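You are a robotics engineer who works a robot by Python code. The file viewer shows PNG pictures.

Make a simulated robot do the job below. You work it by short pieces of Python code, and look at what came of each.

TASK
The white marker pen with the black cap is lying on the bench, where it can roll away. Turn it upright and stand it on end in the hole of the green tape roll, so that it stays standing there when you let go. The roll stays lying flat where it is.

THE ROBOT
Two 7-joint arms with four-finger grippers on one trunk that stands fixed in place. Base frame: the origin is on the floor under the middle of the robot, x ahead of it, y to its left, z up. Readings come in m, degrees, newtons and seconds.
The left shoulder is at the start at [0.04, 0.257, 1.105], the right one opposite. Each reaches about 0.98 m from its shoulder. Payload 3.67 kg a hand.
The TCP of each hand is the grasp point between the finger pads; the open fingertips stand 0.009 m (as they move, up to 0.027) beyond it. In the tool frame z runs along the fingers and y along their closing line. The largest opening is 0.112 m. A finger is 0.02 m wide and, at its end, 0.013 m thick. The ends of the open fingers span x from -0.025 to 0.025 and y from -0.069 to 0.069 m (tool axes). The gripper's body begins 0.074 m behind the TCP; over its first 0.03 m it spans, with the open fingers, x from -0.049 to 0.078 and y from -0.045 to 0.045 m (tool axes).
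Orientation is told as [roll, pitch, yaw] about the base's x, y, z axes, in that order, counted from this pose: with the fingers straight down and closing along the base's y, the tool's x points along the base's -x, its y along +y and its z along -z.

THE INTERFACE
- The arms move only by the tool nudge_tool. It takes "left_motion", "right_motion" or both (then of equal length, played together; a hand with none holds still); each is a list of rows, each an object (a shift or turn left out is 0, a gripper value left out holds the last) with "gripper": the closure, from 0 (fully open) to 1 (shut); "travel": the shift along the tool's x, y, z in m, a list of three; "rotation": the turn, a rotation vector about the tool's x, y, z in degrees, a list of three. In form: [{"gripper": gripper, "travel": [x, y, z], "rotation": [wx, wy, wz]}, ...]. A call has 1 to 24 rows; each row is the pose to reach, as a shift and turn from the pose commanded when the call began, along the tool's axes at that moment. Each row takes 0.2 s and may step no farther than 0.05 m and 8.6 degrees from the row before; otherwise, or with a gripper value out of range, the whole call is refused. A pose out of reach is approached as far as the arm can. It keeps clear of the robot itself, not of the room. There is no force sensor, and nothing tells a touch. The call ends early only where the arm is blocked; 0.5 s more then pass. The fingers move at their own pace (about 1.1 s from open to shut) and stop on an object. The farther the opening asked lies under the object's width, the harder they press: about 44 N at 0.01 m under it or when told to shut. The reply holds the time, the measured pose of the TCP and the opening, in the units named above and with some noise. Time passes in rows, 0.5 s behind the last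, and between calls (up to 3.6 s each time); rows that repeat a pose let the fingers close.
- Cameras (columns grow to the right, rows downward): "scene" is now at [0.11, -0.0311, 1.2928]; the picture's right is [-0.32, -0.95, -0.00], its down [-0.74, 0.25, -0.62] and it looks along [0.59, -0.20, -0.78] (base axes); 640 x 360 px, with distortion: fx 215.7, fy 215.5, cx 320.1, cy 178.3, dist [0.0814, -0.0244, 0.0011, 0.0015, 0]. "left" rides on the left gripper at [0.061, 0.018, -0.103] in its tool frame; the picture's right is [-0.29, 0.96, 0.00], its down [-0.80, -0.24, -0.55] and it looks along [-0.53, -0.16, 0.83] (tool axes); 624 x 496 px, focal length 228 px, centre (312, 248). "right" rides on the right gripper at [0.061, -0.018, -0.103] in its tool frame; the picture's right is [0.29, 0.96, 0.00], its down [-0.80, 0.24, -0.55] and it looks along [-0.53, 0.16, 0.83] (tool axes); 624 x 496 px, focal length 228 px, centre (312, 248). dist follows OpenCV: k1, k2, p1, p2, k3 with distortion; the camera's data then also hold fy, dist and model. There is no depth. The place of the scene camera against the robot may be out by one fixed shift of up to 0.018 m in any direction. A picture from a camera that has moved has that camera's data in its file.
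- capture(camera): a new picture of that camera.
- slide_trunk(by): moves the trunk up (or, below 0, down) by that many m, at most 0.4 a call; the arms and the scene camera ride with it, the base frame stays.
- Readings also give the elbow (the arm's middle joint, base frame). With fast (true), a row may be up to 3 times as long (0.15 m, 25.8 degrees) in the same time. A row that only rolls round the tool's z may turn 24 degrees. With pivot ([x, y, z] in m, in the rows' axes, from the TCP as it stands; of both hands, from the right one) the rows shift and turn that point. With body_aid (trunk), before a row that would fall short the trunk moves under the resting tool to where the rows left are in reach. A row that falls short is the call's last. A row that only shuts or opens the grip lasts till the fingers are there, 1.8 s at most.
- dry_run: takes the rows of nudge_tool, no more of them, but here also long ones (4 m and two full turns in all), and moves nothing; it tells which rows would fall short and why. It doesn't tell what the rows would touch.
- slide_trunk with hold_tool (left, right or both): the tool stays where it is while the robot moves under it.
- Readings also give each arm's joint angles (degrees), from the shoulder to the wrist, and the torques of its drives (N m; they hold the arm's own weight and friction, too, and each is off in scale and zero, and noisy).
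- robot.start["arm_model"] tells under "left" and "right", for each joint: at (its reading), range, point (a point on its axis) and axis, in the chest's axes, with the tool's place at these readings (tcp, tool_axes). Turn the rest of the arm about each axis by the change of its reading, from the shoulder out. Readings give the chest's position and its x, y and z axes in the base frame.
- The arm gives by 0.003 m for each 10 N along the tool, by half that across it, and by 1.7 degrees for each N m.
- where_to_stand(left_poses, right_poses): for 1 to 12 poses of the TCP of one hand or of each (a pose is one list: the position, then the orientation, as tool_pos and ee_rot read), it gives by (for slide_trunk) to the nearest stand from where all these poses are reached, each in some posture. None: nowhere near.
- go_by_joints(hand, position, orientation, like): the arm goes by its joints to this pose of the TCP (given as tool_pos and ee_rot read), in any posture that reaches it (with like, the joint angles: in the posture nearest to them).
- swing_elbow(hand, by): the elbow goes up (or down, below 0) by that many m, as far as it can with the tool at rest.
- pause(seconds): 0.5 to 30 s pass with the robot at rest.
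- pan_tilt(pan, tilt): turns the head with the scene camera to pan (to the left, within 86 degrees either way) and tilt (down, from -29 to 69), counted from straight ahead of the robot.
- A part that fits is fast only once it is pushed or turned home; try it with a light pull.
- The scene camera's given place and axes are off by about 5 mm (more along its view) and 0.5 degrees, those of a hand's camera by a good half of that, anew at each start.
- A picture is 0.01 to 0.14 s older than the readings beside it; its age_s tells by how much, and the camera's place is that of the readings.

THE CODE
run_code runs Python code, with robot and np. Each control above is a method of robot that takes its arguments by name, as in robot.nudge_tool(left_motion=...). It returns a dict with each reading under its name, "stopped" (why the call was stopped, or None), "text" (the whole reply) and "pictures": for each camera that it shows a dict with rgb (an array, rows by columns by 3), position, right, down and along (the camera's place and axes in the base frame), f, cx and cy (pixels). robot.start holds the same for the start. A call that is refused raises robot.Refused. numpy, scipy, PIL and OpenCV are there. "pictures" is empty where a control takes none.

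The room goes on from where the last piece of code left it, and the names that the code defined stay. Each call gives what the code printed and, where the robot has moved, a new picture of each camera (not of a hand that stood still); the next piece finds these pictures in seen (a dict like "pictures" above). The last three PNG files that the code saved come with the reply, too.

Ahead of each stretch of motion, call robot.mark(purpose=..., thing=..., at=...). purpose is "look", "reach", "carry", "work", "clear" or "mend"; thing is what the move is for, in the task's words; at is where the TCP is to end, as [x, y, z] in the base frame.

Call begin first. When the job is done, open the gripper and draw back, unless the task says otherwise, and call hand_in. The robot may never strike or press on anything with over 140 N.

Request:
begin()

```text
The code runs in /workdir/runs/start0.
clock: 0.0
left_tool_pos: [0.5033, -0.0709, 1.0638]
left_ee_rot: [0.1, -0.1, 0.1]
left_grip_width: 0.1121
left_joint angles: [102.2, 12.3, -79.1, 86.9, -78.6, 103.8, -102.8]
left_joint torques: [23.71, 2.73, 9.16, 0.31, -0.39, -0.17, 0.13]
left_elbow: [0.3818, 0.3032, 1.1829]
right_tool_pos: [0.1796, -0.6739, 1.0721]
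right_ee_rot: [0.0, 0.1, 0.0]
right_grip_width: 0.112
right_joint angles: [121.9, 2.5, 77.3, 111.8, -123.3, -87.6, -117.3]
right_joint torques: [13.27, -8.57, -10.25, -7.15, 0.04, 0.01, -0.15]
right_elbow: [0.3346, -0.3048, 1.2999]
trunk travel left (down, up): [-0.225, 0.289]
chest position: [0.0035, -0.0017, 1.1041]
chest axes: [[1.0, 0.0002, -0.0042], [-0.0002, 1.0, 0.0018], [0.0042, -0.0018, 1.0]]
head pan, tilt: [-18.7, 51.2]
at 0 s; pictures: scene, right, left
```

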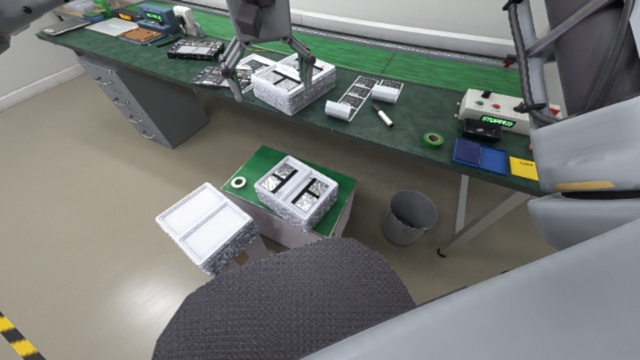

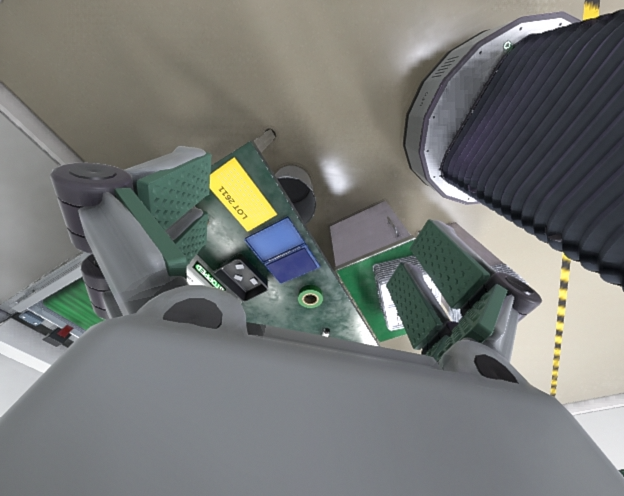

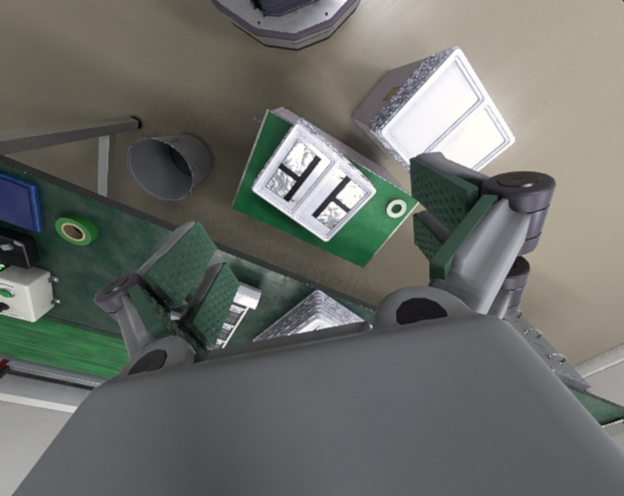

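```python
from PIL import Image
import cv2, json
S=robot.start
print(S.keys())
for k,v in S.items():
    if k not in('pictures','text'): print(k, v)
for c,p in S['pictures'].items():
    print(c,{k:v for k,v in p.items() if k!='rgb'})
def crop(p,box,s,name):
    im=Image.fromarray(p['rgb']).crop(box)
    im=im.resize((im.width*s,im.height*s),Image.BICUBIC); im.save(name)
crop(S['pictures']['scene'],(320,60,520,190),6,'a.png')
crop(S['pictures']['right'],(230,220,400,360),6,'b.png')
crop(S['pictures']['left'],(0,150,280,370),4,'c.png')
```

```text
dict_keys(['stopped', 'text', 'clock', 'left_tool_pos', 'left_ee_rot', 'left_grip_width', 'left_joint angles', 'left_joint torques', 'left_elbow', 'right_tool_pos', 'right_ee_rot', 'right_grip_width', 'right_joint angles', 'right_joint torques', 'right_elbow', 'trunk travel left (down, up)', 'chest position', 'chest axes', 'head pan, tilt', 'pictures', 'arm_model'])
stopped None
clock 0.0
left_tool_pos [0.5033, -0.0709, 1.0638]
left_ee_rot [0.1, -0.1, 0.1]
left_grip_width 0.1121
left_joint angles [102.2, 12.3, -79.1, 86.9, -78.6, 103.8, -102.8]
left_joint torques [23.71, 2.73, 9.16, 0.31, -0.39, -0.17, 0.13]
left_elbow [0.3818, 0.3032, 1.1829]
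right_tool_pos [0.1796, -0.6739, 1.0721]
right_ee_rot [0.0, 0.1, 0.0]
right_grip_width 0.112
right_joint angles [121.9, 2.5, 77.3, 111.8, -123.3, -87.6, -117.3]
right_joint torques [13.27, -8.57, -10.25, -7.15, 0.04, 0.01, -0.15]
right_elbow [0.3346, -0.3048, 1.2999]
trunk travel left (down, up) [-0.225, 0.289]
chest position [0.0035, -0.0017, 1.1041]
chest axes [[1.0, 0.0002, -0.0042], [-0.0002, 1.0, 0.0018], [0.0042, -0.0018, 1.0]]
head pan, tilt [-18.7, 51.2]
arm_model {'left': {'at': [102.24, 12.32, -79.08, 86.88, -78.63, 103.82, -102.83], 'range': [[-66.0, 170.0], [-23.0, 147.0], [-147.0, 147.0], [2.0, 144.0], [-164.0, 164.0], [-115.0, 115.0], [-172.0, 172.0]], 'point': [[0.0354, 0.1831, 0.0007], [0.0354, 0.2586, 0.0006], [0.136, 0.2811, 0.0228], [0.3759, 0.3027, 0.0822], [0.434, 0.1904, 0.1197], [0.4925, -0.0666, 0.1857], [0.4929, -0.0667, 0.1307]], 'axis': [[0.0, -1.0, 0.0018], [-0.2162, 0.0018, 0.9764], [-0.9539, -0.2138, -0.2108], [0.2517, -0.1868, -0.9496], [-0.2153, 0.9458, -0.2431], [0.9746, 0.2236, 0.0068], [-0.0076, 0.0027, 1.0]], 'slides': [False, False, False, False, False, False, False], 'tcp': [0.4941, -0.0672, -0.0358], 'tool_axes': [[-1.0, -0.0015, -0.0076], [-0.0015, 1.0, -0.0027], [0.0076, -0.0027, -1.0]]}, 'right': {'at': [121.86, 2.51, 77.26, 111.83, -123.26, -87.56, -117.26], 'range': [[-66.0, 170.0], [-23.0, 147.0], [-147.0, 147.0], [2.0, 144.0], [-164.0, 164.0], [-115.0, 115.0], [-172.0, 172.0]], 'point': [[0.0354, -0.179, 0.0014], [0.0354, -0.2545, 0.0015], [0.1246, -0.259, 0.0575], [0.3279, -0.3011, 0.1935], [0.293, -0.4277, 0.2059], [0.1688, -0.669, 0.1941], [0.1692, -0.6691, 0.1391]], 'axis': [[0.0, -1.0, 0.0018], [0.5313, -0.0016, -0.8472], [0.8463, -0.0429, 0.5309], [0.5101, -0.2219, -0.831], [-0.4572, -0.8883, -0.0434], [-0.889, 0.4579,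 -0.0079], [0.0074, -0.0028, -1.0]], 'slides': [False, False, False, False, False, False, False], 'tcp': [0.1704, -0.6696, -0.0274], 'tool_axes': [[-1.0, -0.0002, -0.0074], [-0.0001, 1.0, -0.0028], [0.0074, -0.0028, -1.0]]}}
scene {'position': array([ 0.11  , -0.0311,  1.2928]), 'right': array([-3.208e-01, -9.471e-01, -4.000e-04]), 'down': array([-0.741 ,  0.2513, -0.6227]), 'along': array([ 0.5899, -0.1995, -0.7824]), 'f': 215.7, 'cx': 320.1, 'cy': 178.3, 'fy': 215.5, 'dist': array([ 0.0814, -0.0244,  0.0011,  0.0015,  0.    ]), 'model': 'radial', 'age_s': 0.128}
right {'position': array([ 0.1189, -0.6911,  1.1751]), 'right': array([-0.2887,  0.9574,  0.0024]), 'down': array([0.7984, 0.2394, 0.5527]), 'along': array([ 0.5285,  0.1615, -0.8335]), 'f': 227.5, 'cx': 312.0, 'cy': 248.0, 'age_s': 0.108}
left {'position': array([ 0.4433, -0.0528,  1.1659]), 'right': array([0.2849, 0.9586, 0.001 ]), 'down': array([ 0.7986, -0.2379,  0.5528]), 'along': array([ 0.5302, -0.1568, -0.8333]), 'f': 227.5, 'cx': 312.0, 'cy': 248.0, 'age_s': 0.108}
at 0 s; pictures: a.png, b.png, c.png
```

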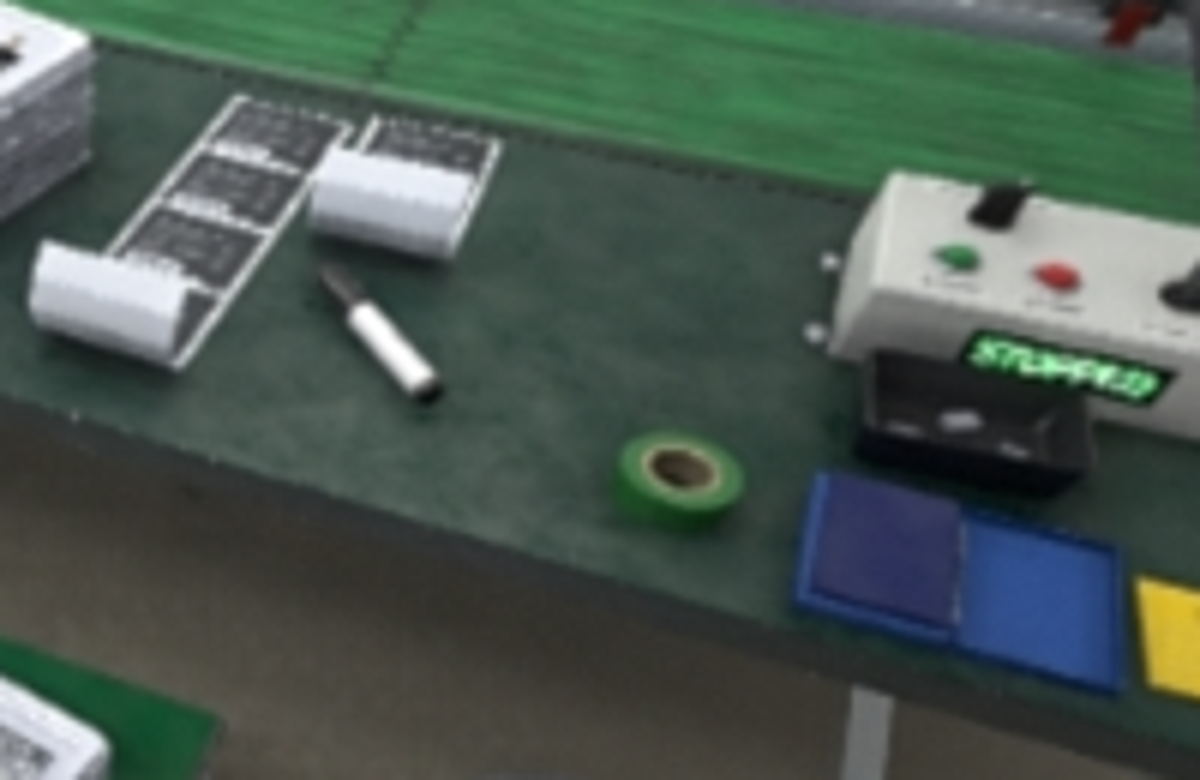

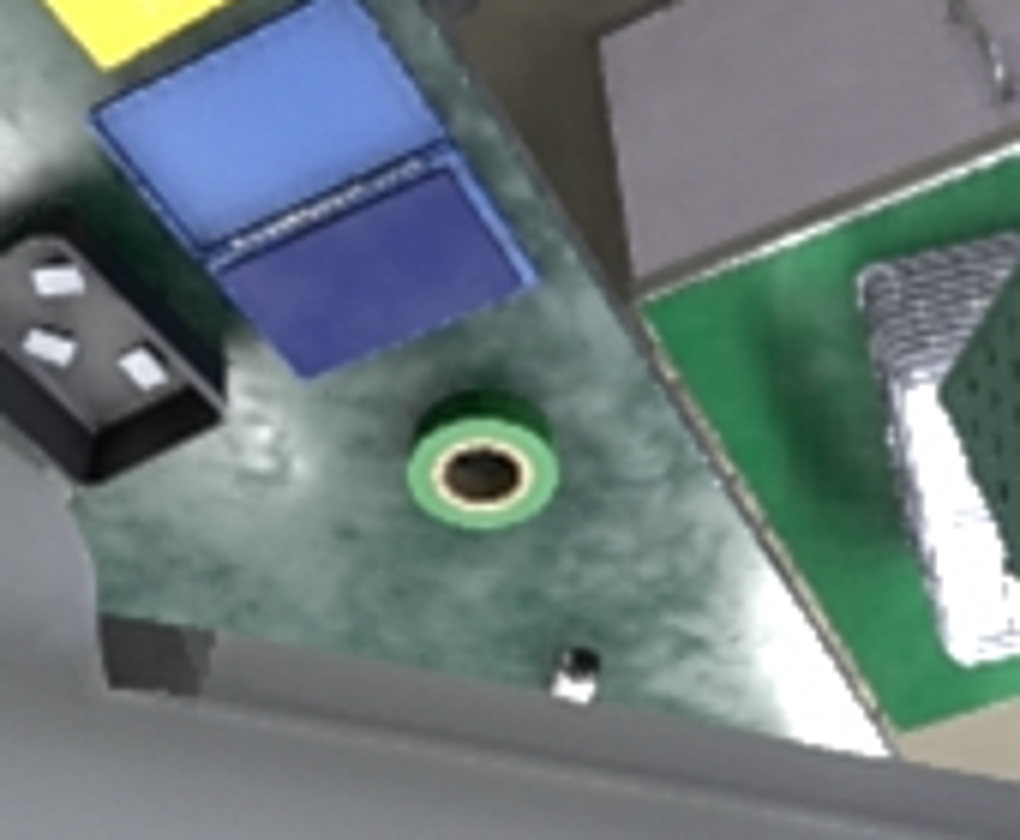

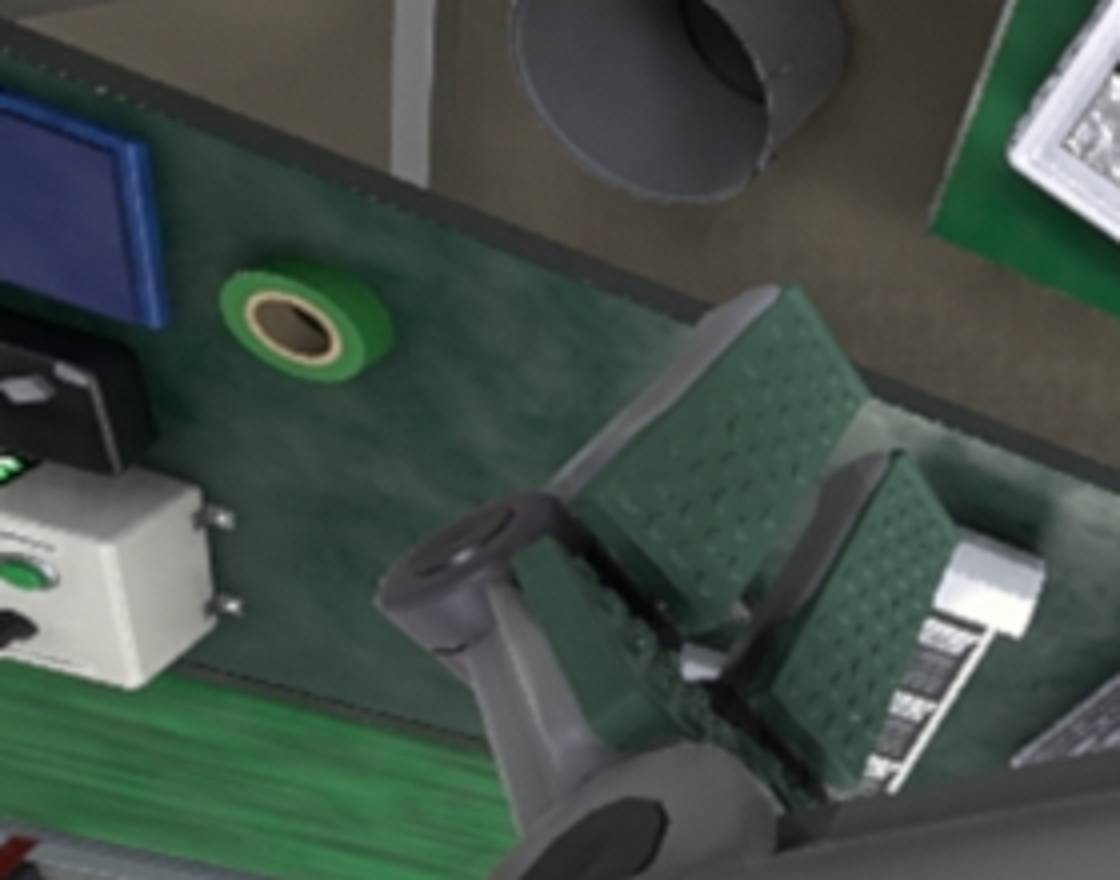

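```python
from scipy.spatial.transform import Rotation as Rot
def ray(p,u,v):
    if 'dist' in p:
        K=np.array([[p['f'],0,p['cx']],[0,p['fy'],p['cy']],[0,0,1]])
        x,y=cv2.undistortPoints(np.array([[[u,v]]],float),K,np.array(p['dist']))[0,0]
    else:
        x=(u-p['cx'])/p['f']; y=(v-p['cy'])/p['f']
    d=x*np.array(p['right'])+y*np.array(p['down'])+np.array(p['along'])
    return np.array(p['position']),d/np.linalg.norm(d)
def proj(p,X):
    X=np.atleast_2d(X)-np.array(p['position'])
    c=np.stack([X@p['right'],X@p['down'],X@p['along']],1)
    if 'dist' in p:
        K=np.array([[p['f'],0,p['cx']],[0,p['fy'],p['cy']],[0,0,1]])
        return cv2.projectPoints(c,np.zeros(3),np.zeros(3),K,np.array(p['dist']))[0][:,0]
    return np.stack([p['cx']+p['f']*c[:,0]/c[:,2],p['cy']+p['f']*c[:,1]/c[:,2]],1)
def tri(rs):
    A=np.zeros((3,3));b=np.zeros(3)
    for o,d in rs:
        M=np.eye(3)-np.outer(d,d);A+=M;b+=M@o
    X=np.linalg.solve(A,b)
    return X,[round(float(np.linalg.norm(np.cross(X-o,d))),4) for o,d in rs]
def onz(p,u,v,z):
    o,d=ray(p,u,v);return o+d*(z-o[2])/d[2]
P0=S['pictures']
sc,R0,L0=P0['scene'],P0['right'],P0['left']
rs=[ray(sc,433.3,137.8),ray(R0,310.3,299),ray(L0,72.75,231.5)]
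print(tri(rs),tri(rs[1:]))
rs=[ray(sc,320+430/6,60+392/6),ray(R0,230+578/6,220+662/6)]
print(tri(rs))
# ink pad corners
print(tri([ray(sc,320+797/6,60+600/6),ray(R0,230+540/6,220+283/6),ray(L0,142/4,150+143/4)]))
print(tri([ray(sc,320+820/6,60+472/6),ray(R0,230+308/6,220+380/6),ray(L0,160/4,150+328/4)]))
```

```text
(array([ 0.52365021, -0.57396873,  0.77996794]), [0.0151, 0.0068, 0.0093]) (array([ 0.52206508, -0.57241725,  0.7707685 ]), [0.0009, 0.0009])
(array([ 0.64245105, -0.49254366,  0.77317097]), [0.0102, 0.0102])
(array([ 0.42965489, -0.5793002 ,  0.76590263]), [0.0139, 0.0051, 0.0102])
(array([ 0.50519187, -0.65428065,  0.76834416]), [0.0152, 0.0077, 0.009])
at 0 s; pictures: none, as the robot has not moved
```

```python
def crop(p,box,s,name):
    im=Image.fromarray(p['rgb']).crop(box)
    im=im.resize((im.width*s,im.height*s),Image.LANCZOS); im.save(name)
prs=[((433.3-.5,137.8-.5),(310.3-.5,299-.5),(72.75-.5,231.5-.5)),
((320+797/6-.5,60+600/6-.5),(230+540/6-.5,220+283/6-.5),(142/4-.5,150+143/4-.5)),
((320+820/6-.5,60+472/6-.5),(230+308/6-.5,220+380/6-.5),(160/4-.5,150+328/4-.5))]
for a,b,c in prs:
    X,e=tri([ray(R0,*b),ray(L0,*c)])
    o,d=ray(sc,*a)
    off=(X-o)-d*((X-o)@d)
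    print(X.round(4),e,off.round(4))
crop(sc,(360,90,410,140),16,'a.png')
crop(R0,(285,275,345,345),14,'b.png')
crop(L0,(45,205,105,255),16,'c.png')
```

```text
[ 0.5213 -0.5738  0.7699] [0.0011, 0.0011] [-0.0142  0.0075 -0.0202]
[ 0.4289 -0.5775  0.7553] [0.0012, 0.0012] [-0.0095  0.0119 -0.0188]
[ 0.5042 -0.6539  0.7574] [0.0004, 0.0004] [-0.0111  0.0101 -0.0211]
at 0 s; pictures: a.png, b.png, c.png
```

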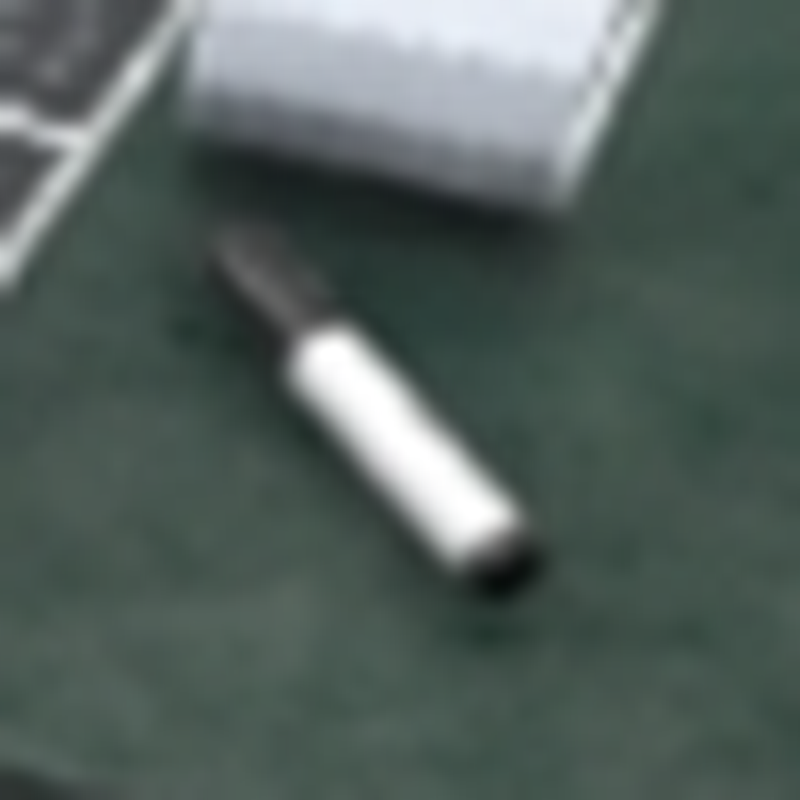

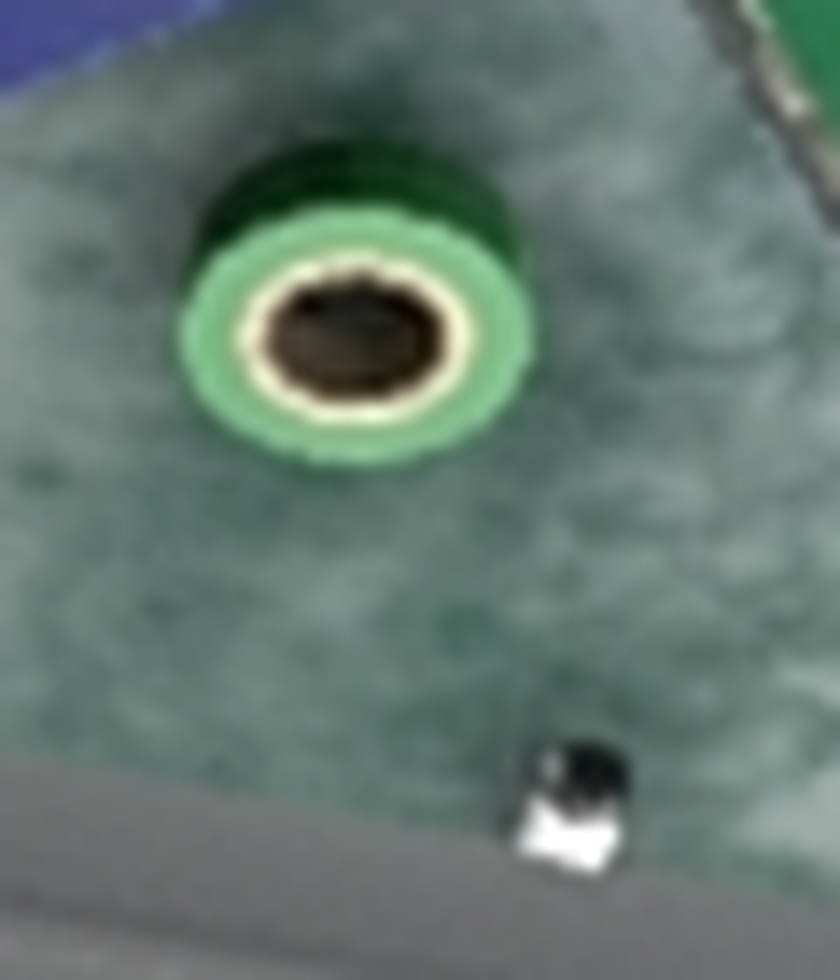

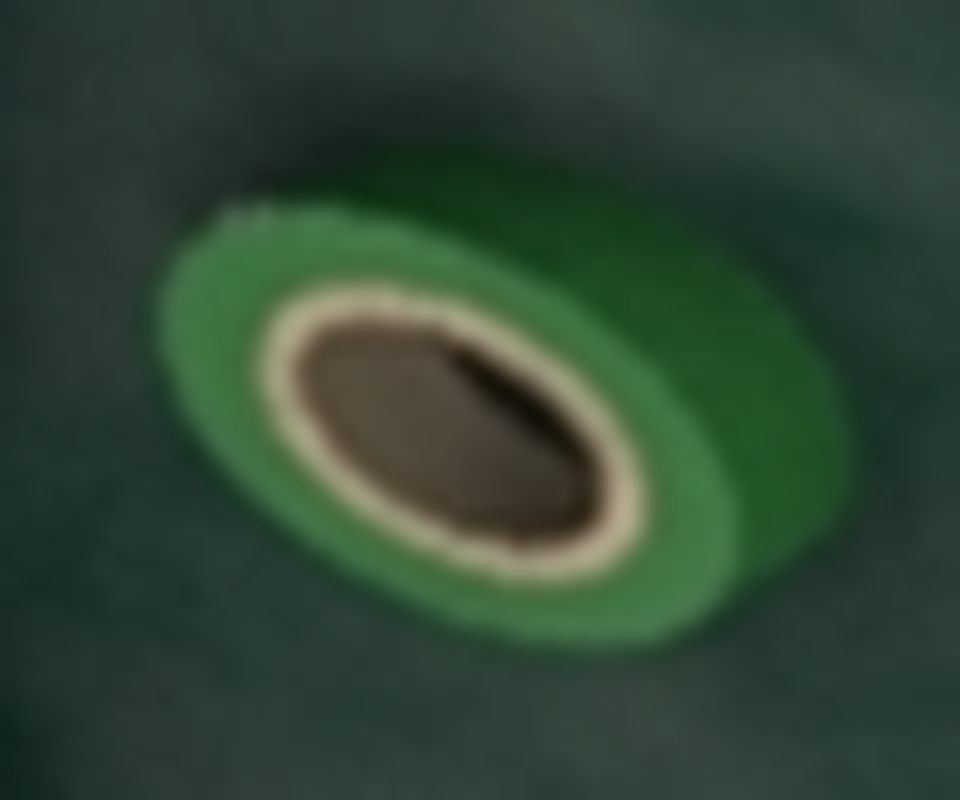

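```python
sc2=dict(sc); sc2['position']=np.array(sc['position'])+np.array([-0.0116,0.0098,-0.020])
def cp(box,s,x,y): return (box[0]+x/s-.5, box[1]+y/s-.5)
bR=(285,275);bL=(45,205);bS=(360,90)
C,e=tri([ray(R0,*cp(bR,14,356,337)),ray(L0,*cp(bL,16,450,432))]);print(C,e)
for x,y in[(178,337),(536,337),(356,205),(356,467),(263,337),(447,337),(356,272),(356,402)]:
    X=onz(R0,*cp(bR,14,x,y),C[2]);print((X-C).round(4),np.linalg.norm(X-C).round(4))
# height
for z in (0.745,0.75,0.755):
    X=onz(R0,*cp(bR,14,365,140),z);print(z,np.linalg.norm((X-C)[:2]))
    X=onz(L0,*cp(bL,16,740,255),z);print(z,np.linalg.norm((X-C)[:2]))
print(tri([ray(sc2,*cp(bS,16,500,568)),ray(R0,*cp(bR,14,583,775))]))
for z in (0.755,0.76):
  for x,y in[(500,568),(487,545),(315,345),(228,238)]:
    print(z,onz(sc2,*cp(bS,16,x,y),z).round(4))
```

```text
[ 0.52199221 -0.57352792  0.76992534] [0.0007, 0.0007]
[ 0.01   -0.0306  0.    ] 0.0322
[-0.0083  0.0308  0.    ] 0.0319
[-0.03   -0.0093  0.    ] 0.0314
[ 0.0333  0.0095 -0.    ] 0.0347
[ 0.0057 -0.0161  0.    ] 0.017
[-0.0038  0.0155  0.    ] 0.0159
[-0.0145 -0.0047  0.    ] 0.0153
[0.0169 0.0046 0.    ] 0.0175
0.745 0.023578292906432565
0.745 0.026193079496992868
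0.75 0.02818163784960082
0.75 0.03212642477441391
0.755 0.03278614050121654
0.755 0.03806363257973798
(array([ 0.64739478, -0.48755029,  0.75449466]), [0.0002, 0.0002])
0.755 [ 0.6465 -0.4869  0.755 ]
0.755 [ 0.6551 -0.4884  0.755 ]
0.755 [ 0.7398 -0.4884  0.755 ]
0.755 [ 0.7889 -0.4894  0.755 ]
0.76 [ 0.6412 -0.4824  0.76  ]
0.76 [ 0.6497 -0.4839  0.76  ]
0.76 [ 0.7336 -0.4839  0.76  ]
0.76 [ 0.7822 -0.4849  0.76  ]
at 0 s; pictures: none, as the robot has not moved
```

```python
for u,v in [(320+0/6,60+398/6),(320+400/6,60+515/6),(320+800/6,60+635/6),(320+1200/6,60+755/6)]:
    print('edge sc',onz(sc2,u,v,0.75).round(3))
for u,v in [(0/4,150+48/4),(380/4,150+193/4),(660/4,150+313/4),(1100/4,150+487/4)]:
    print('edge L',onz(L0,u,v,0.75).round(3))
for n,(x,y,z) in dict(lab1=(315,232,.76),lab2=(452,258,.76),lab3=(178,365,.75),box1=(832,355,.75),tray=(858,450,.75)).items():
    print(n,onz(sc2,320+x/6,60+y/6,z).round(3))
print('boxtop',tri([ray(sc2,320+895/6,60+175/6),ray(L0,132/4,150+686/4)]))
AM=S['arm_model']['right']
at=np.array(AM['at']);pts=np.array(AM['point']);axs=np.array(AM['axis']);axs/=np.linalg.norm(axs,axis=1)[:,None]
rng=np.array(AM['range'])
T0R=np.array(AM['tool_axes']).T; T0p=np.array(AM['tcp'])
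chR=np.array(S['chest axes']).T; chp=np.array(S['chest position'])
def fk(q,dz=0):
    R=np.eye(3);t=np.zeros(3);P=[]
    for i in range(7):
        P.append(R@pts[i]+t)
        Ri=Rot.from_rotvec(axs[i]*np.radians(q[i]-at[i])).as_matrix()
        ti=pts[i]-Ri@pts[i]
        t=R@ti+t;R=R@Ri
    c=chp+[0,0,dz]
    return chR@(R@T0p+t)+c, chR@R@T0R, np.array([chR@p+c for p in P])
D=np.diag([-1.,1,-1])
def rpy2R(r): return Rot.from_euler('xyz',r,degrees=True).as_matrix()@D
def R2rpy(R): return Rot.from_matrix(R@D).as_euler('xyz',degrees=True)
print(fk(at))
from scipy.optimize import least_squares
def ik(p,R,q0,dz=0,w=0.0005):
    def f(q):
        a,b,_=fk(q,dz)
        return np.r_[(a-p)*10,Rot.from_matrix(b@R.T).as_rotvec()*3,w*np.radians(q-q0)*20]
    r=least_squares(f,np.clip(q0,rng[:,0]+.1,rng[:,1]-.1),bounds=(rng[:,0],rng[:,1]))
    a,b,P=fk(r.x,dz)
    return r.x,np.linalg.norm(a-p),P
p0=np.array(S['right_tool_pos']);pg=np.array([0.705,-0.486,0.78])
for yaw in (0,180,-180):
    q=at.copy()
    for s in np.linspace(0,1,21)[1:]:
        q,e,P=ik(p0+(pg-p0)*s,rpy2R([0,0,yaw*s]),q)
    print(yaw,q.round(0),round(e,4),P[3].round(2))
```

```text
edge sc [ 0.733 -0.236  0.75 ]
edge sc [ 0.555 -0.42   0.75 ]
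edge sc [ 0.406 -0.569  0.75 ]
edge sc [ 0.283 -0.689  0.75 ]
edge L [ 0.379 -0.603  0.75 ]
edge L [ 0.48  -0.497  0.75 ]
edge L [ 0.574 -0.409  0.75 ]
edge L [ 0.747 -0.234  0.75 ]
lab1 [ 0.821 -0.499  0.76 ]
lab2 [ 0.761 -0.571  0.76 ]
lab3 [ 0.727 -0.356  0.75 ]
box1 [ 0.596 -0.745  0.75 ]
tray [ 0.517 -0.697  0.75 ]
boxtop (array([ 0.68614604, -0.83230675,  0.80405165]), [0.0009, 0.0009])
(array([ 0.17391884, -0.6712166 ,  1.07477904]), array([[-1.00003104e+00, -3.11760000e-04,  3.20056000e-03],
       [-3.86680000e-04,  1.00000502e+00, -9.98520000e-04],
       [-3.20036000e-03, -9.99580000e-04, -1.00003612e+00]]), array([[ 0.03894168, -0.18069544,  1.10502912],
       [ 0.0389572 , -0.25619562,  1.10499322],
       [ 0.1283933 , -0.26077858,  1.16061048],
       [ 0.33227292, -0.30308272,  1.29568084],
       [ 0.29745032, -0.42971202,  1.30799954],
       [ 0.17324902, -0.67101562,  1.29628684],
       [ 0.17341804, -0.67101654,  1.24128498]]))
0 [ 88.  -6. 105.  48. -99. -77. -42.] 0.0 [ 0.39 -0.25  1.09]
180 [  82.   12.  147.    2. -154.  -83. -172.] 0.0532 [ 0.37 -0.35  1.03]
-180 [ 84.  -7.  97.  48. -91. -81. 138.] 0.0 [ 0.39 -0.25  1.07]
at 0 s; pictures: none, as the robot has not moved
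```

```python
from scipy.spatial.transform import Slerp
def mkrows(pc,Rc,poses,grips=None):
    rows=[]
    for i,(p,R) in enumerate(poses):
        r={'travel':[float(v) for v in Rc.T@(np.array(p)-pc)],'rotation':[float(v) for v in Rot.from_matrix(Rc.T@R).as_rotvec(degrees=True)]}
        if grips is not None and grips[i] is not None: r['gripper']=float(grips[i])
        rows.append(r)
    return rows
def Rup(yaw):
    z=np.array([np.cos(np.radians(yaw)),np.sin(np.radians(yaw)),0]);x=np.array([0,0,1.])
    return np.stack([x,np.cross(z,x),z],1)
def slerp(Ra,Rb,s): return Ra@Rot.from_rotvec(Rot.from_matrix(Ra.T@Rb).as_rotvec()*s).as_matrix()
Rs=rpy2R(S['right_ee_rot'])
pre=np.array([0.705,-0.486,0.87]);Rg=rpy2R([0,0,-179.5])
for yawp in (-45,-30,-60):
    Rp=Rup(yawp);pp=np.array([0.522,-0.5735,0.81])-0.018*Rp[:,2]
    poses=[(p0+(pre-p0)*s,rpy2R([0,0,-179.5*s])) for s in np.linspace(0,1,7)[1:]]
    poses+=[(pg,Rg),(pg+[0,0,.06],Rg)]
    a=pg+[0,0,.06];b=pp+[0,0,.07]
    poses+=[(a+(b-a)*s,slerp(Rg,Rp,s)) for s in np.linspace(0,1,7)[1:]]
    poses+=[(pp,Rp),(pp-0.09*Rp[:,2],Rp)]
    q=at.copy()
    if yawp==-45:
      for p,R in poses:
        q,e,P=ik(p,R,q);print(p.round(3),q.round(0),round(e,4),P[3].round(2))
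    r=robot.dry_run(right_motion=mkrows(p0,Rs,poses));print(yawp,r['text'])
```

```text
[ 0.267 -0.643  1.038] [ 112.   -6.   82.  112. -114.  -91.  -78.] 0.0 [ 0.36 -0.25  1.24]
[ 0.355 -0.611  1.005] [ 105.  -12.   86.  109. -107.  -92.  -38.] 0.0 [ 0.38 -0.21  1.2 ]
[ 0.442 -0.58   0.971] [ 101.  -17.   88.  102. -101.  -92.    4.] 0.0 [ 0.38 -0.18  1.17]
[ 0.53  -0.549  0.937] [ 97. -18.  91.  91. -97. -91.  47.] 0.0 [ 0.38 -0.18  1.15]
[ 0.617 -0.517  0.904] [ 94. -16.  92.  75. -94. -90.  90.] 0.0 [ 0.39 -0.19  1.13]
[ 0.705 -0.486  0.87 ] [ 91.  -8.  93.  52. -92. -88. 136.] 0.0 [ 0.39 -0.24  1.11]
[ 0.705 -0.486  0.78 ] [ 84.  -7.  96.  48. -90. -81. 138.] 0.0 [ 0.39 -0.25  1.06]
[ 0.705 -0.486  0.84 ] [ 88.  -8.  94.  51. -92. -85. 137.] 0.0 [ 0.39 -0.24  1.09]
[ 0.672 -0.498  0.847] [ 89. -22.  94.  79. -81. -72. 126.] 0.0 [ 0.38 -0.16  1.09]
[ 0.64  -0.511  0.853] [112. -23. 124.  98. -81. -41. 110.] 0.0 [ 0.36 -0.14  1.21]
[ 0.607 -0.523  0.86 ] [119. -23. 134. 111. -44. -31.  76.] 0.0 [ 0.34 -0.14  1.25]
[ 0.575 -0.536  0.867] [119. -23. 139. 120.  -4. -39.  46.] 0.0 [ 0.34 -0.14  1.25]
[ 0.542 -0.548  0.873] [115. -23. 142. 124.  22. -54.  37.] 0.0 [ 0.35 -0.14  1.22]
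[ 0.509 -0.561  0.88 ] [108. -22. 144. 124.  42. -67.  36.] 0.0 [ 0.36 -0.14  1.18]
[ 0.509 -0.561  0.81 ] [ 98. -18. 146. 116.  47. -71.  34.] 0.0 [ 0.38 -0.16  1.13]
[ 0.446 -0.497  0.81 ] [ 94. -23. 147. 125.  48. -79.  43.] 0.0368 [ 0.37 -0.14  1.1 ]
-45 every row is in reach
-30 every row is in reach
-60 every row is in reach
at 0 s; pictures: scene
```

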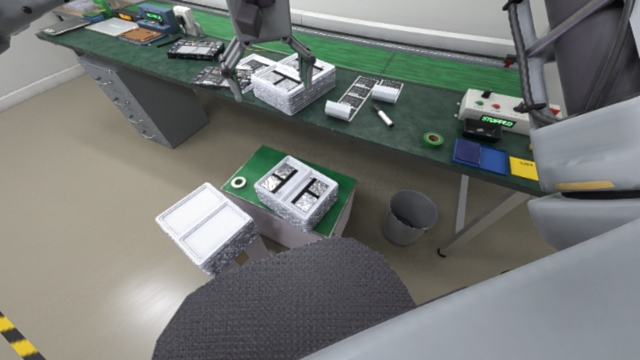

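```python
def swivel(P):
    s,e,w=P[1],P[3],P[5];n=(w-s)/np.linalg.norm(w-s)
    d=np.array([0,0,-1.]);d-=n*(d@n);d/=np.linalg.norm(d);o=np.cross(d,n)  # o: to the right/outward?
    if o[1]>0:o=-o
    return np.degrees(np.arctan2((e-s)@o,(e-s)@d))
def iks(p,R,q0,sw,dz=0):
    def f(q):
        a,b,P=fk(q,dz)
        return np.r_[(a-p)*10,Rot.from_matrix(b@R.T).as_rotvec()*3,0.3*np.radians((swivel(P)-sw+180)%360-180)]
    r=least_squares(f,np.clip(q0,rng[:,0]+.1,rng[:,1]-.1),bounds=(rng[:,0],rng[:,1]))
    a,b,P=fk(r.x,dz)
    return r.x,np.linalg.norm(a-p),P
print('start swivel',swivel(fk(at)[2]))
Rp=Rup(-45);pp=np.array([0.522,-0.5735,0.81])-0.018*Rp[:,2]
q=np.array([84.,-7,96,48,-90,-81,138])
for sw in range(-90,91,30):
    q,e,P=iks(pg,Rg,q,sw);print(sw,'grasp',q.round(0),round(e,4),P[3].round(2))
    q2=q.copy();a=pg+[0,0,.06];b=pp+[0,0,.07];Q=[]
    for s in np.linspace(0,1,11):
        q2,e2,P2=iks(a+(b-a)*s,slerp(Rg,Rp,s),q2,sw);Q.append(q2)
    q2,e2,P2=iks(pp,Rp,q2,sw)
    print('    place',q2.round(0),round(e2,4),P2[3].round(2),'j5',np.array(Q)[:,4].round(0),'j6',np.array(Q)[:,5].round(0),'j7',np.array(Q)[:,6].round(0))
```

```text
start swivel -114.46611905328342
-90 grasp [ 82.  -7.  93.  48. -87. -82. 138.] 0.0 [ 0.39 -0.25  1.06]
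    place [ 94. -23. 142. 116.  49. -67.  39.] 0.0023 [ 0.37 -0.14  1.1 ] j5 [-89. -84. -80. -84. -70. -45. -19.   1.  17.  30.  42.] j6 [-87. -79. -69. -47. -36. -32. -35. -42. -51. -59. -67.] j7 [137. 130. 125. 115.  99.  77.  56.  44.  38.  37.  38.]
-60 grasp [ 70.  -4.  64.  48. -59. -93. 141.] 0.0 [ 0.37 -0.26  1.  ]
    place [ -0. -23.  40. 116. -10. -10. 172.] 0.0055 [ 0.06 -0.14  0.77] j5 [-61. -58. -54. -47. -36. -28. -21. -16. -13. -13. -13.] j6 [-98. -94. -88. -83. -81. -75. -67. -57. -45. -32. -20.] j7 [140. 135. 133. 133. 137. 142. 147. 152. 159. 166. 172.]
-30 grasp [  60.    4.   37.   48.  -30. -101.  149.] 0.0 [ 0.35 -0.3   0.95]
    place [ -1. -23.  39. 116.  -9. -10. 172.] 0.0049 [ 0.06 -0.14  0.77] j5 [-31. -31. -30. -27. -25. -22. -19. -16. -13. -13. -12.] j6 [-107. -105. -101.  -95.  -88.  -79.  -69.  -57.  -45.  -32.  -20.] j7 [148. 147. 147. 148. 149. 151. 153. 155. 159. 166. 172.]
0 grasp [  54.   16.   11.   48.    0. -104.  160.] 0.0 [ 0.33 -0.36  0.94]
    place [ -1. -23.  39. 116.  -9. -10. 172.] 0.0044 [ 0.06 -0.14  0.77] j5 [  0.  -1.  -2.  -3.  -4.  -7. -11. -14. -15. -15. -12.] j6 [-110. -109. -106. -100.  -93.  -84.  -74.  -61.  -48.  -33.  -20.] j7 [160. 163. 165. 168. 170. 172. 172. 172. 172. 172. 172.]
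30 grasp [  55.   29.  -16.   48.   30. -101.  172.] 0.0 [ 0.31 -0.42  0.95]
    place [ -1. -23.  39. 116.  -9. -10. 172.] 0.0043 [ 0.06 -0.14  0.77] j5 [ 30.  17.   9.   3.  -2.  -6. -10. -13. -14. -14. -12.] j6 [-107. -108. -105. -100.  -93.  -84.  -74.  -61.  -48.  -34.  -20.] j7 [172. 172. 172. 172. 172. 172. 172. 172. 172. 172. 172.]
60 grasp [  57.   31.  -22.   46.   36. -100.  172.] 0.0035 [ 0.31 -0.42  0.96]
    place [ -1. -23.  39. 116.  -9. -10. 172.] 0.0047 [ 0.06 -0.14  0.77] j5 [ 34.  18.  10.   4.  -1.  -6.  -9. -12. -13. -13. -11.] j6 [-106. -108. -105. -100.  -93.  -85.  -74.  -62.  -48.  -34.  -20.] j7 [172. 172. 172. 172. 172. 172. 172. 172. 172. 172. 172.]
90 grasp [ 80.  35. -85.  30.  88. -85. 172.] 0.0202 [ 0.34 -0.43  1.05]
    place [-13.  72. -23. 116. 142.  81. 113.] 0.0 [ 0.04 -0.59  0.98] j5 [ 96. 134. 129. 124. 117. 107. 164. 164. 164. 161. 149.] j6 [-88. -64. -55. -46. -36. -27.  32.  47.  66.  75.  81.] j7 [172. 172. 172. 172. 172. 172. 170. 171.  72. 100. 108.]
at 0 s; pictures: none, as the robot has not moved
```

```python
def margin(Q):
    Q=np.array(Q);m=np.minimum(Q-rng[:,0],rng[:,1]-Q).min(0);return m.round(0)
for yawp in (-45,-30,-15,0):
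  Rp=Rup(yawp);pp=np.array([0.522,-0.5735,0.81])-0.018*Rp[:,2]
  for sw0,sw1 in [(-90,-90),(-60,-60),(-60,-30),(-60,0),(-30,0),(-30,30)]:
    q,e,P=iks(pg,Rg,np.array([84.,-7,96,48,-90,-81,138]),sw0)
    q2=q.copy();a=pg+[0,0,.06];b=pp+[0,0,.07];Q=[];E=0
    for s in np.linspace(0,1,11):
        q2,e2,P2=iks(a+(b-a)*s,slerp(Rg,Rp,s),q2,sw0+(sw1-sw0)*s);Q.append(q2);E=max(E,e2)
    q2,e2,P2=iks(pp,Rp,q2,sw1);Q.append(q2);qp=q2.copy();Pp=P2;E=max(E,e2)
    q2,e2,P2=iks(pp-0.07*Rp[:,2]+[0,0,.02],Rp,q2,sw1);Q.append(q2);E=max(E,e2)
    print(yawp,sw0,sw1,'place',qp.round(0),round(swivel(Pp)),round(E,4),Pp[3].round(2),margin(Q))
```

```text
-45 -90 -90 place [ 94. -23. 142. 116.  49. -67.  39.] -123 0.0261 [ 0.37 -0.14  1.1 ] [51.  0.  0. 18. 75. 28. 35.]
-45 -60 -60 place [ -0. -23.  40. 116. -10. -10. 172.] -23 0.0187 [ 0.06 -0.14  0.77] [ 52.   0.  84.  17. 103.  17.   0.]
-45 -60 -30 place [ -1. -23.  39. 116.  -9. -10. 172.] -23 0.0184 [ 0.06 -0.14  0.77] [ 52.   0.  84.  17. 103.  17.   0.]
-45 -60 0 place [ -1. -23.  39. 116.  -9. -10. 172.] -23 0.0181 [ 0.06 -0.14  0.77] [ 52.   0.  84.  17. 103.  17.   0.]
-45 -30 0 place [ -1. -23.  39. 116.  -9. -10. 172.] -23 0.0181 [ 0.06 -0.14  0.77] [ 52.   0. 108.  17. 133.   8.   0.]
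-45 -30 30 place [ -1. -23.  39. 116.  -9. -10. 172.] -22 0.0179 [ 0.06 -0.14  0.77] [ 51.   0. 108.  17. 133.   8.   0.]
-30 -90 -90 place [ 84. -23. 132. 117.  37. -78.  54.] -107 0.0029 [ 0.37 -0.14  1.05] [57.  0.  7. 15. 75. 27. 35.]
-30 -60 -60 place [  2. -23.  48. 117.  52. -25. 114.] -22 0.0023 [ 0.07 -0.14  0.77] [ 51.   0.  84.  15. 103.  17.  32.]
-30 -60 -30 place [  1. -23.  48. 117.  52. -25. 114.] -21 0.0009 [ 0.07 -0.14  0.77] [ 50.   0.  84.  15. 103.  17.  32.]
-30 -60 0 place [-12.  -9.  35. 117.  25. -13. 156.] 0 0.0 [-0.01 -0.22  0.76] [ 44.   7.  84.  15. 103.  17.   5.]
-30 -30 0 place [-12.  -9.  35. 117.  25. -13. 156.] 0 0.0 [-0.01 -0.22  0.76] [ 44.   7. 111.  15. 133.   8.   5.]
-30 -30 30 place [-15.  -4.  32. 117.  13. -12. 172.] 6 0.0015 [-0.03 -0.25  0.76] [ 41.  13. 111.  15. 133.   8.   0.]
-15 -90 -90 place [ 71. -21. 119. 114.  33. -89.  67.] -90 0.0028 [ 0.35 -0.16  0.98] [65.  0. 22. 19. 75. 15. 35.]
-15 -60 -60 place [ 15. -23.  66. 114.  61. -55. 100.] -30 0.0039 [ 0.14 -0.15  0.78] [64.  0. 81. 20. 96. 17. 32.]
-15 -60 -30 place [ 13. -23.  64. 114.  62. -53. 100.] -29 0.0014 [ 0.13 -0.15  0.78] [63.  0. 83. 19. 95. 17. 32.]
-15 -60 0 place [ -8.  -8.  45. 114.  70. -33. 114.] 0 0.0 [ 0.01 -0.23  0.75] [53.  7. 84. 19. 92. 17. 31.]
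-15 -30 0 place [ -8.  -8.  45. 114.  70. -33. 114.] 0 0.0 [ 0.01 -0.23  0.75] [53.  7. 97. 19. 92.  8. 23.]
-15 -30 30 place [-24.  13.  31. 114.  65. -10. 139.] 30 0.0 [-0.08 -0.35  0.78] [ 34.  26. 110.  19.  88.   8.   5.]
0 -90 -90 place [  72.  -10.  119.  108.   22. -106.   66.] -90 0.002 [ 0.37 -0.22  0.98] [79.  0. 28. 27. 75.  0. 35.]
0 -60 -60 place [ 46. -18.  96. 108.  45. -94.  85.] -60 0.0 [ 0.29 -0.18  0.87] [ 96.   1.  44.  27. 103.  10.  32.]
0 -60 -30 place [ 20. -16.  72. 108.  64. -75.  98.] -30 0.0 [ 0.17 -0.19  0.78] [86.  5. 66. 27. 99. 17. 32.]
0 -60 0 place [ -3.  -4.  52. 108.  80. -54. 106.] 0 0.0 [ 0.04 -0.26  0.75] [61. 12. 84. 27. 82. 16. 32.]
0 -30 0 place [ -3.  -4.  52. 108.  80. -54. 106.] 0 0.0 [ 0.04 -0.26  0.75] [61. 14. 86. 27. 82.  8. 24.]
0 -30 30 place [-21.  14.  38. 108. 100. -31. 106.] 30 0.0 [-0.06 -0.36  0.78] [ 39.  26. 100.  27.  64.   7.  17.]
at 0 s; pictures: none, as the robot has not moved
```

```python
cmd={'p':np.array(S['right_tool_pos']),'R':rpy2R([0,0,0])}
LOG=[]
def trap(n,k=3):
    v=np.array([min(1,(i+1)/(k+1e-9),(n-i)/(k+1e-9)) for i in range(n)]);return np.cumsum(v)/v.sum()
def show(r):
    for k in('stopped','clock','right_tool_pos','right_ee_rot','right_grip_width','right_joint angles','right_joint torques','right_elbow','chest position'): print(k,r.get(k))
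def go(poses,grips=None,dry=False):
    rows=mkrows(cmd['p'],cmd['R'],poses,grips)
    if dry: return robot.dry_run(right_motion=rows)
    r=robot.nudge_tool(right_motion=rows)
    cmd['p']=np.array(poses[-1][0],float);cmd['R']=np.array(poses[-1][1])
    LOG.append(r);show(r)
    Rm=rpy2R(r['right_ee_rot'])
    print('err mm',((np.array(r['right_tool_pos'])-cmd['p'])*1000).round(1),'deg',Rot.from_matrix(Rm@cmd['R'].T).as_rotvec(degrees=True).round(2))
    return r
pre=np.array([0.705,-0.487,0.865])
ss=trap(24,3)
poses=[(cmd['p']+(pre-cmd['p'])*s+np.array([0,0,0.03*np.sin(np.pi*s)]),rpy2R([0,0,-180*s])) for s in ss]
grips=[0.5*min(1,s*1.3) for s in ss]
print(np.diff(ss).max()*180)
d=go(poses,grips,dry=True);print(d.keys(),d['text'])
if 'every row is in reach' in d['text']:
    robot.mark(purpose='reach',thing='white marker pen',at=[float(v) for v in pre])
    r1=go(poses,grips)
```

```text
8.181818182314057
dict_keys(['stopped', 'text', 'every row is in reach', 'pictures']) every row is in reach
stopped None
clock 5.9
right_tool_pos [0.7039, -0.4837, 0.8641]
right_ee_rot [0.2, 0.0, -179.9]
right_grip_width 0.0559
right_joint angles [88.1, -10.6, 88.6, 55.4, -87.9, -89.4, 135.2]
right_joint torques [29.65, -1.02, -10.19, -0.73, -0.01, -0.09, -0.13]
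right_elbow [0.3917, -0.2227, 1.0938]
chest position [0.007, -0.0008, 1.1043]
err mm [-1.1  3.3 -0.9] deg [-0.2 -0.   0.1]
at 6 s; pictures: scene, right
```

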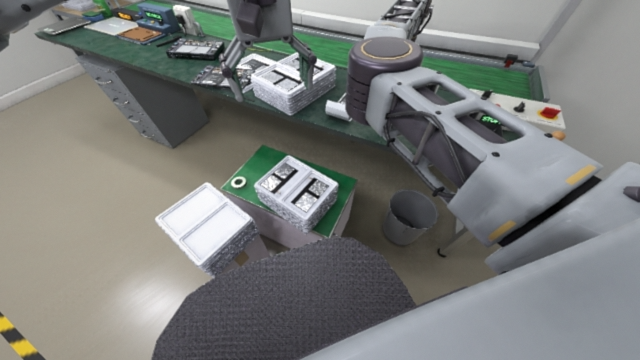

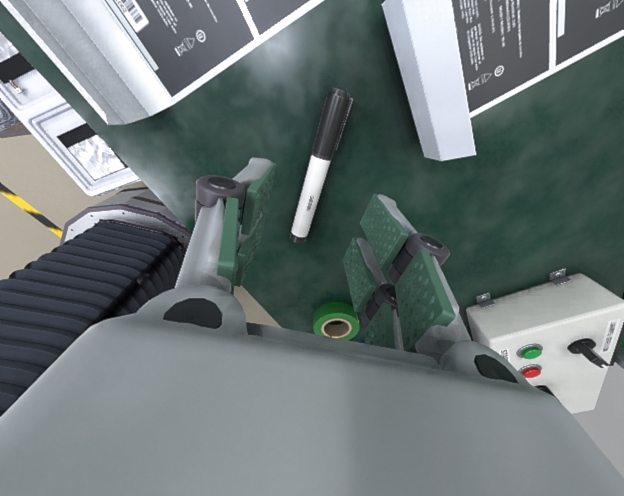

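```python
R1=seen['right'];print({k:v for k,v in R1.items() if k!='rgb'})
crop(R1,(270,75,380,255),6,'a.png')
crop(R1,(300,290,375,350),14,'b.png')
crop(R1,(180,140,480,370),4,'c.png')
```

```text
{'position': array([ 0.7648, -0.4646,  0.9684]), 'right': array([ 0.2875, -0.9577,  0.0036]), 'down': array([-0.7959, -0.2369,  0.5571]), 'along': array([-0.5328, -0.163 , -0.8304]), 'f': 227.5, 'cx': 312.0, 'cy': 248.0, 'age_s': 0.129}
at 6 s; pictures: a.png, b.png, c.png
```

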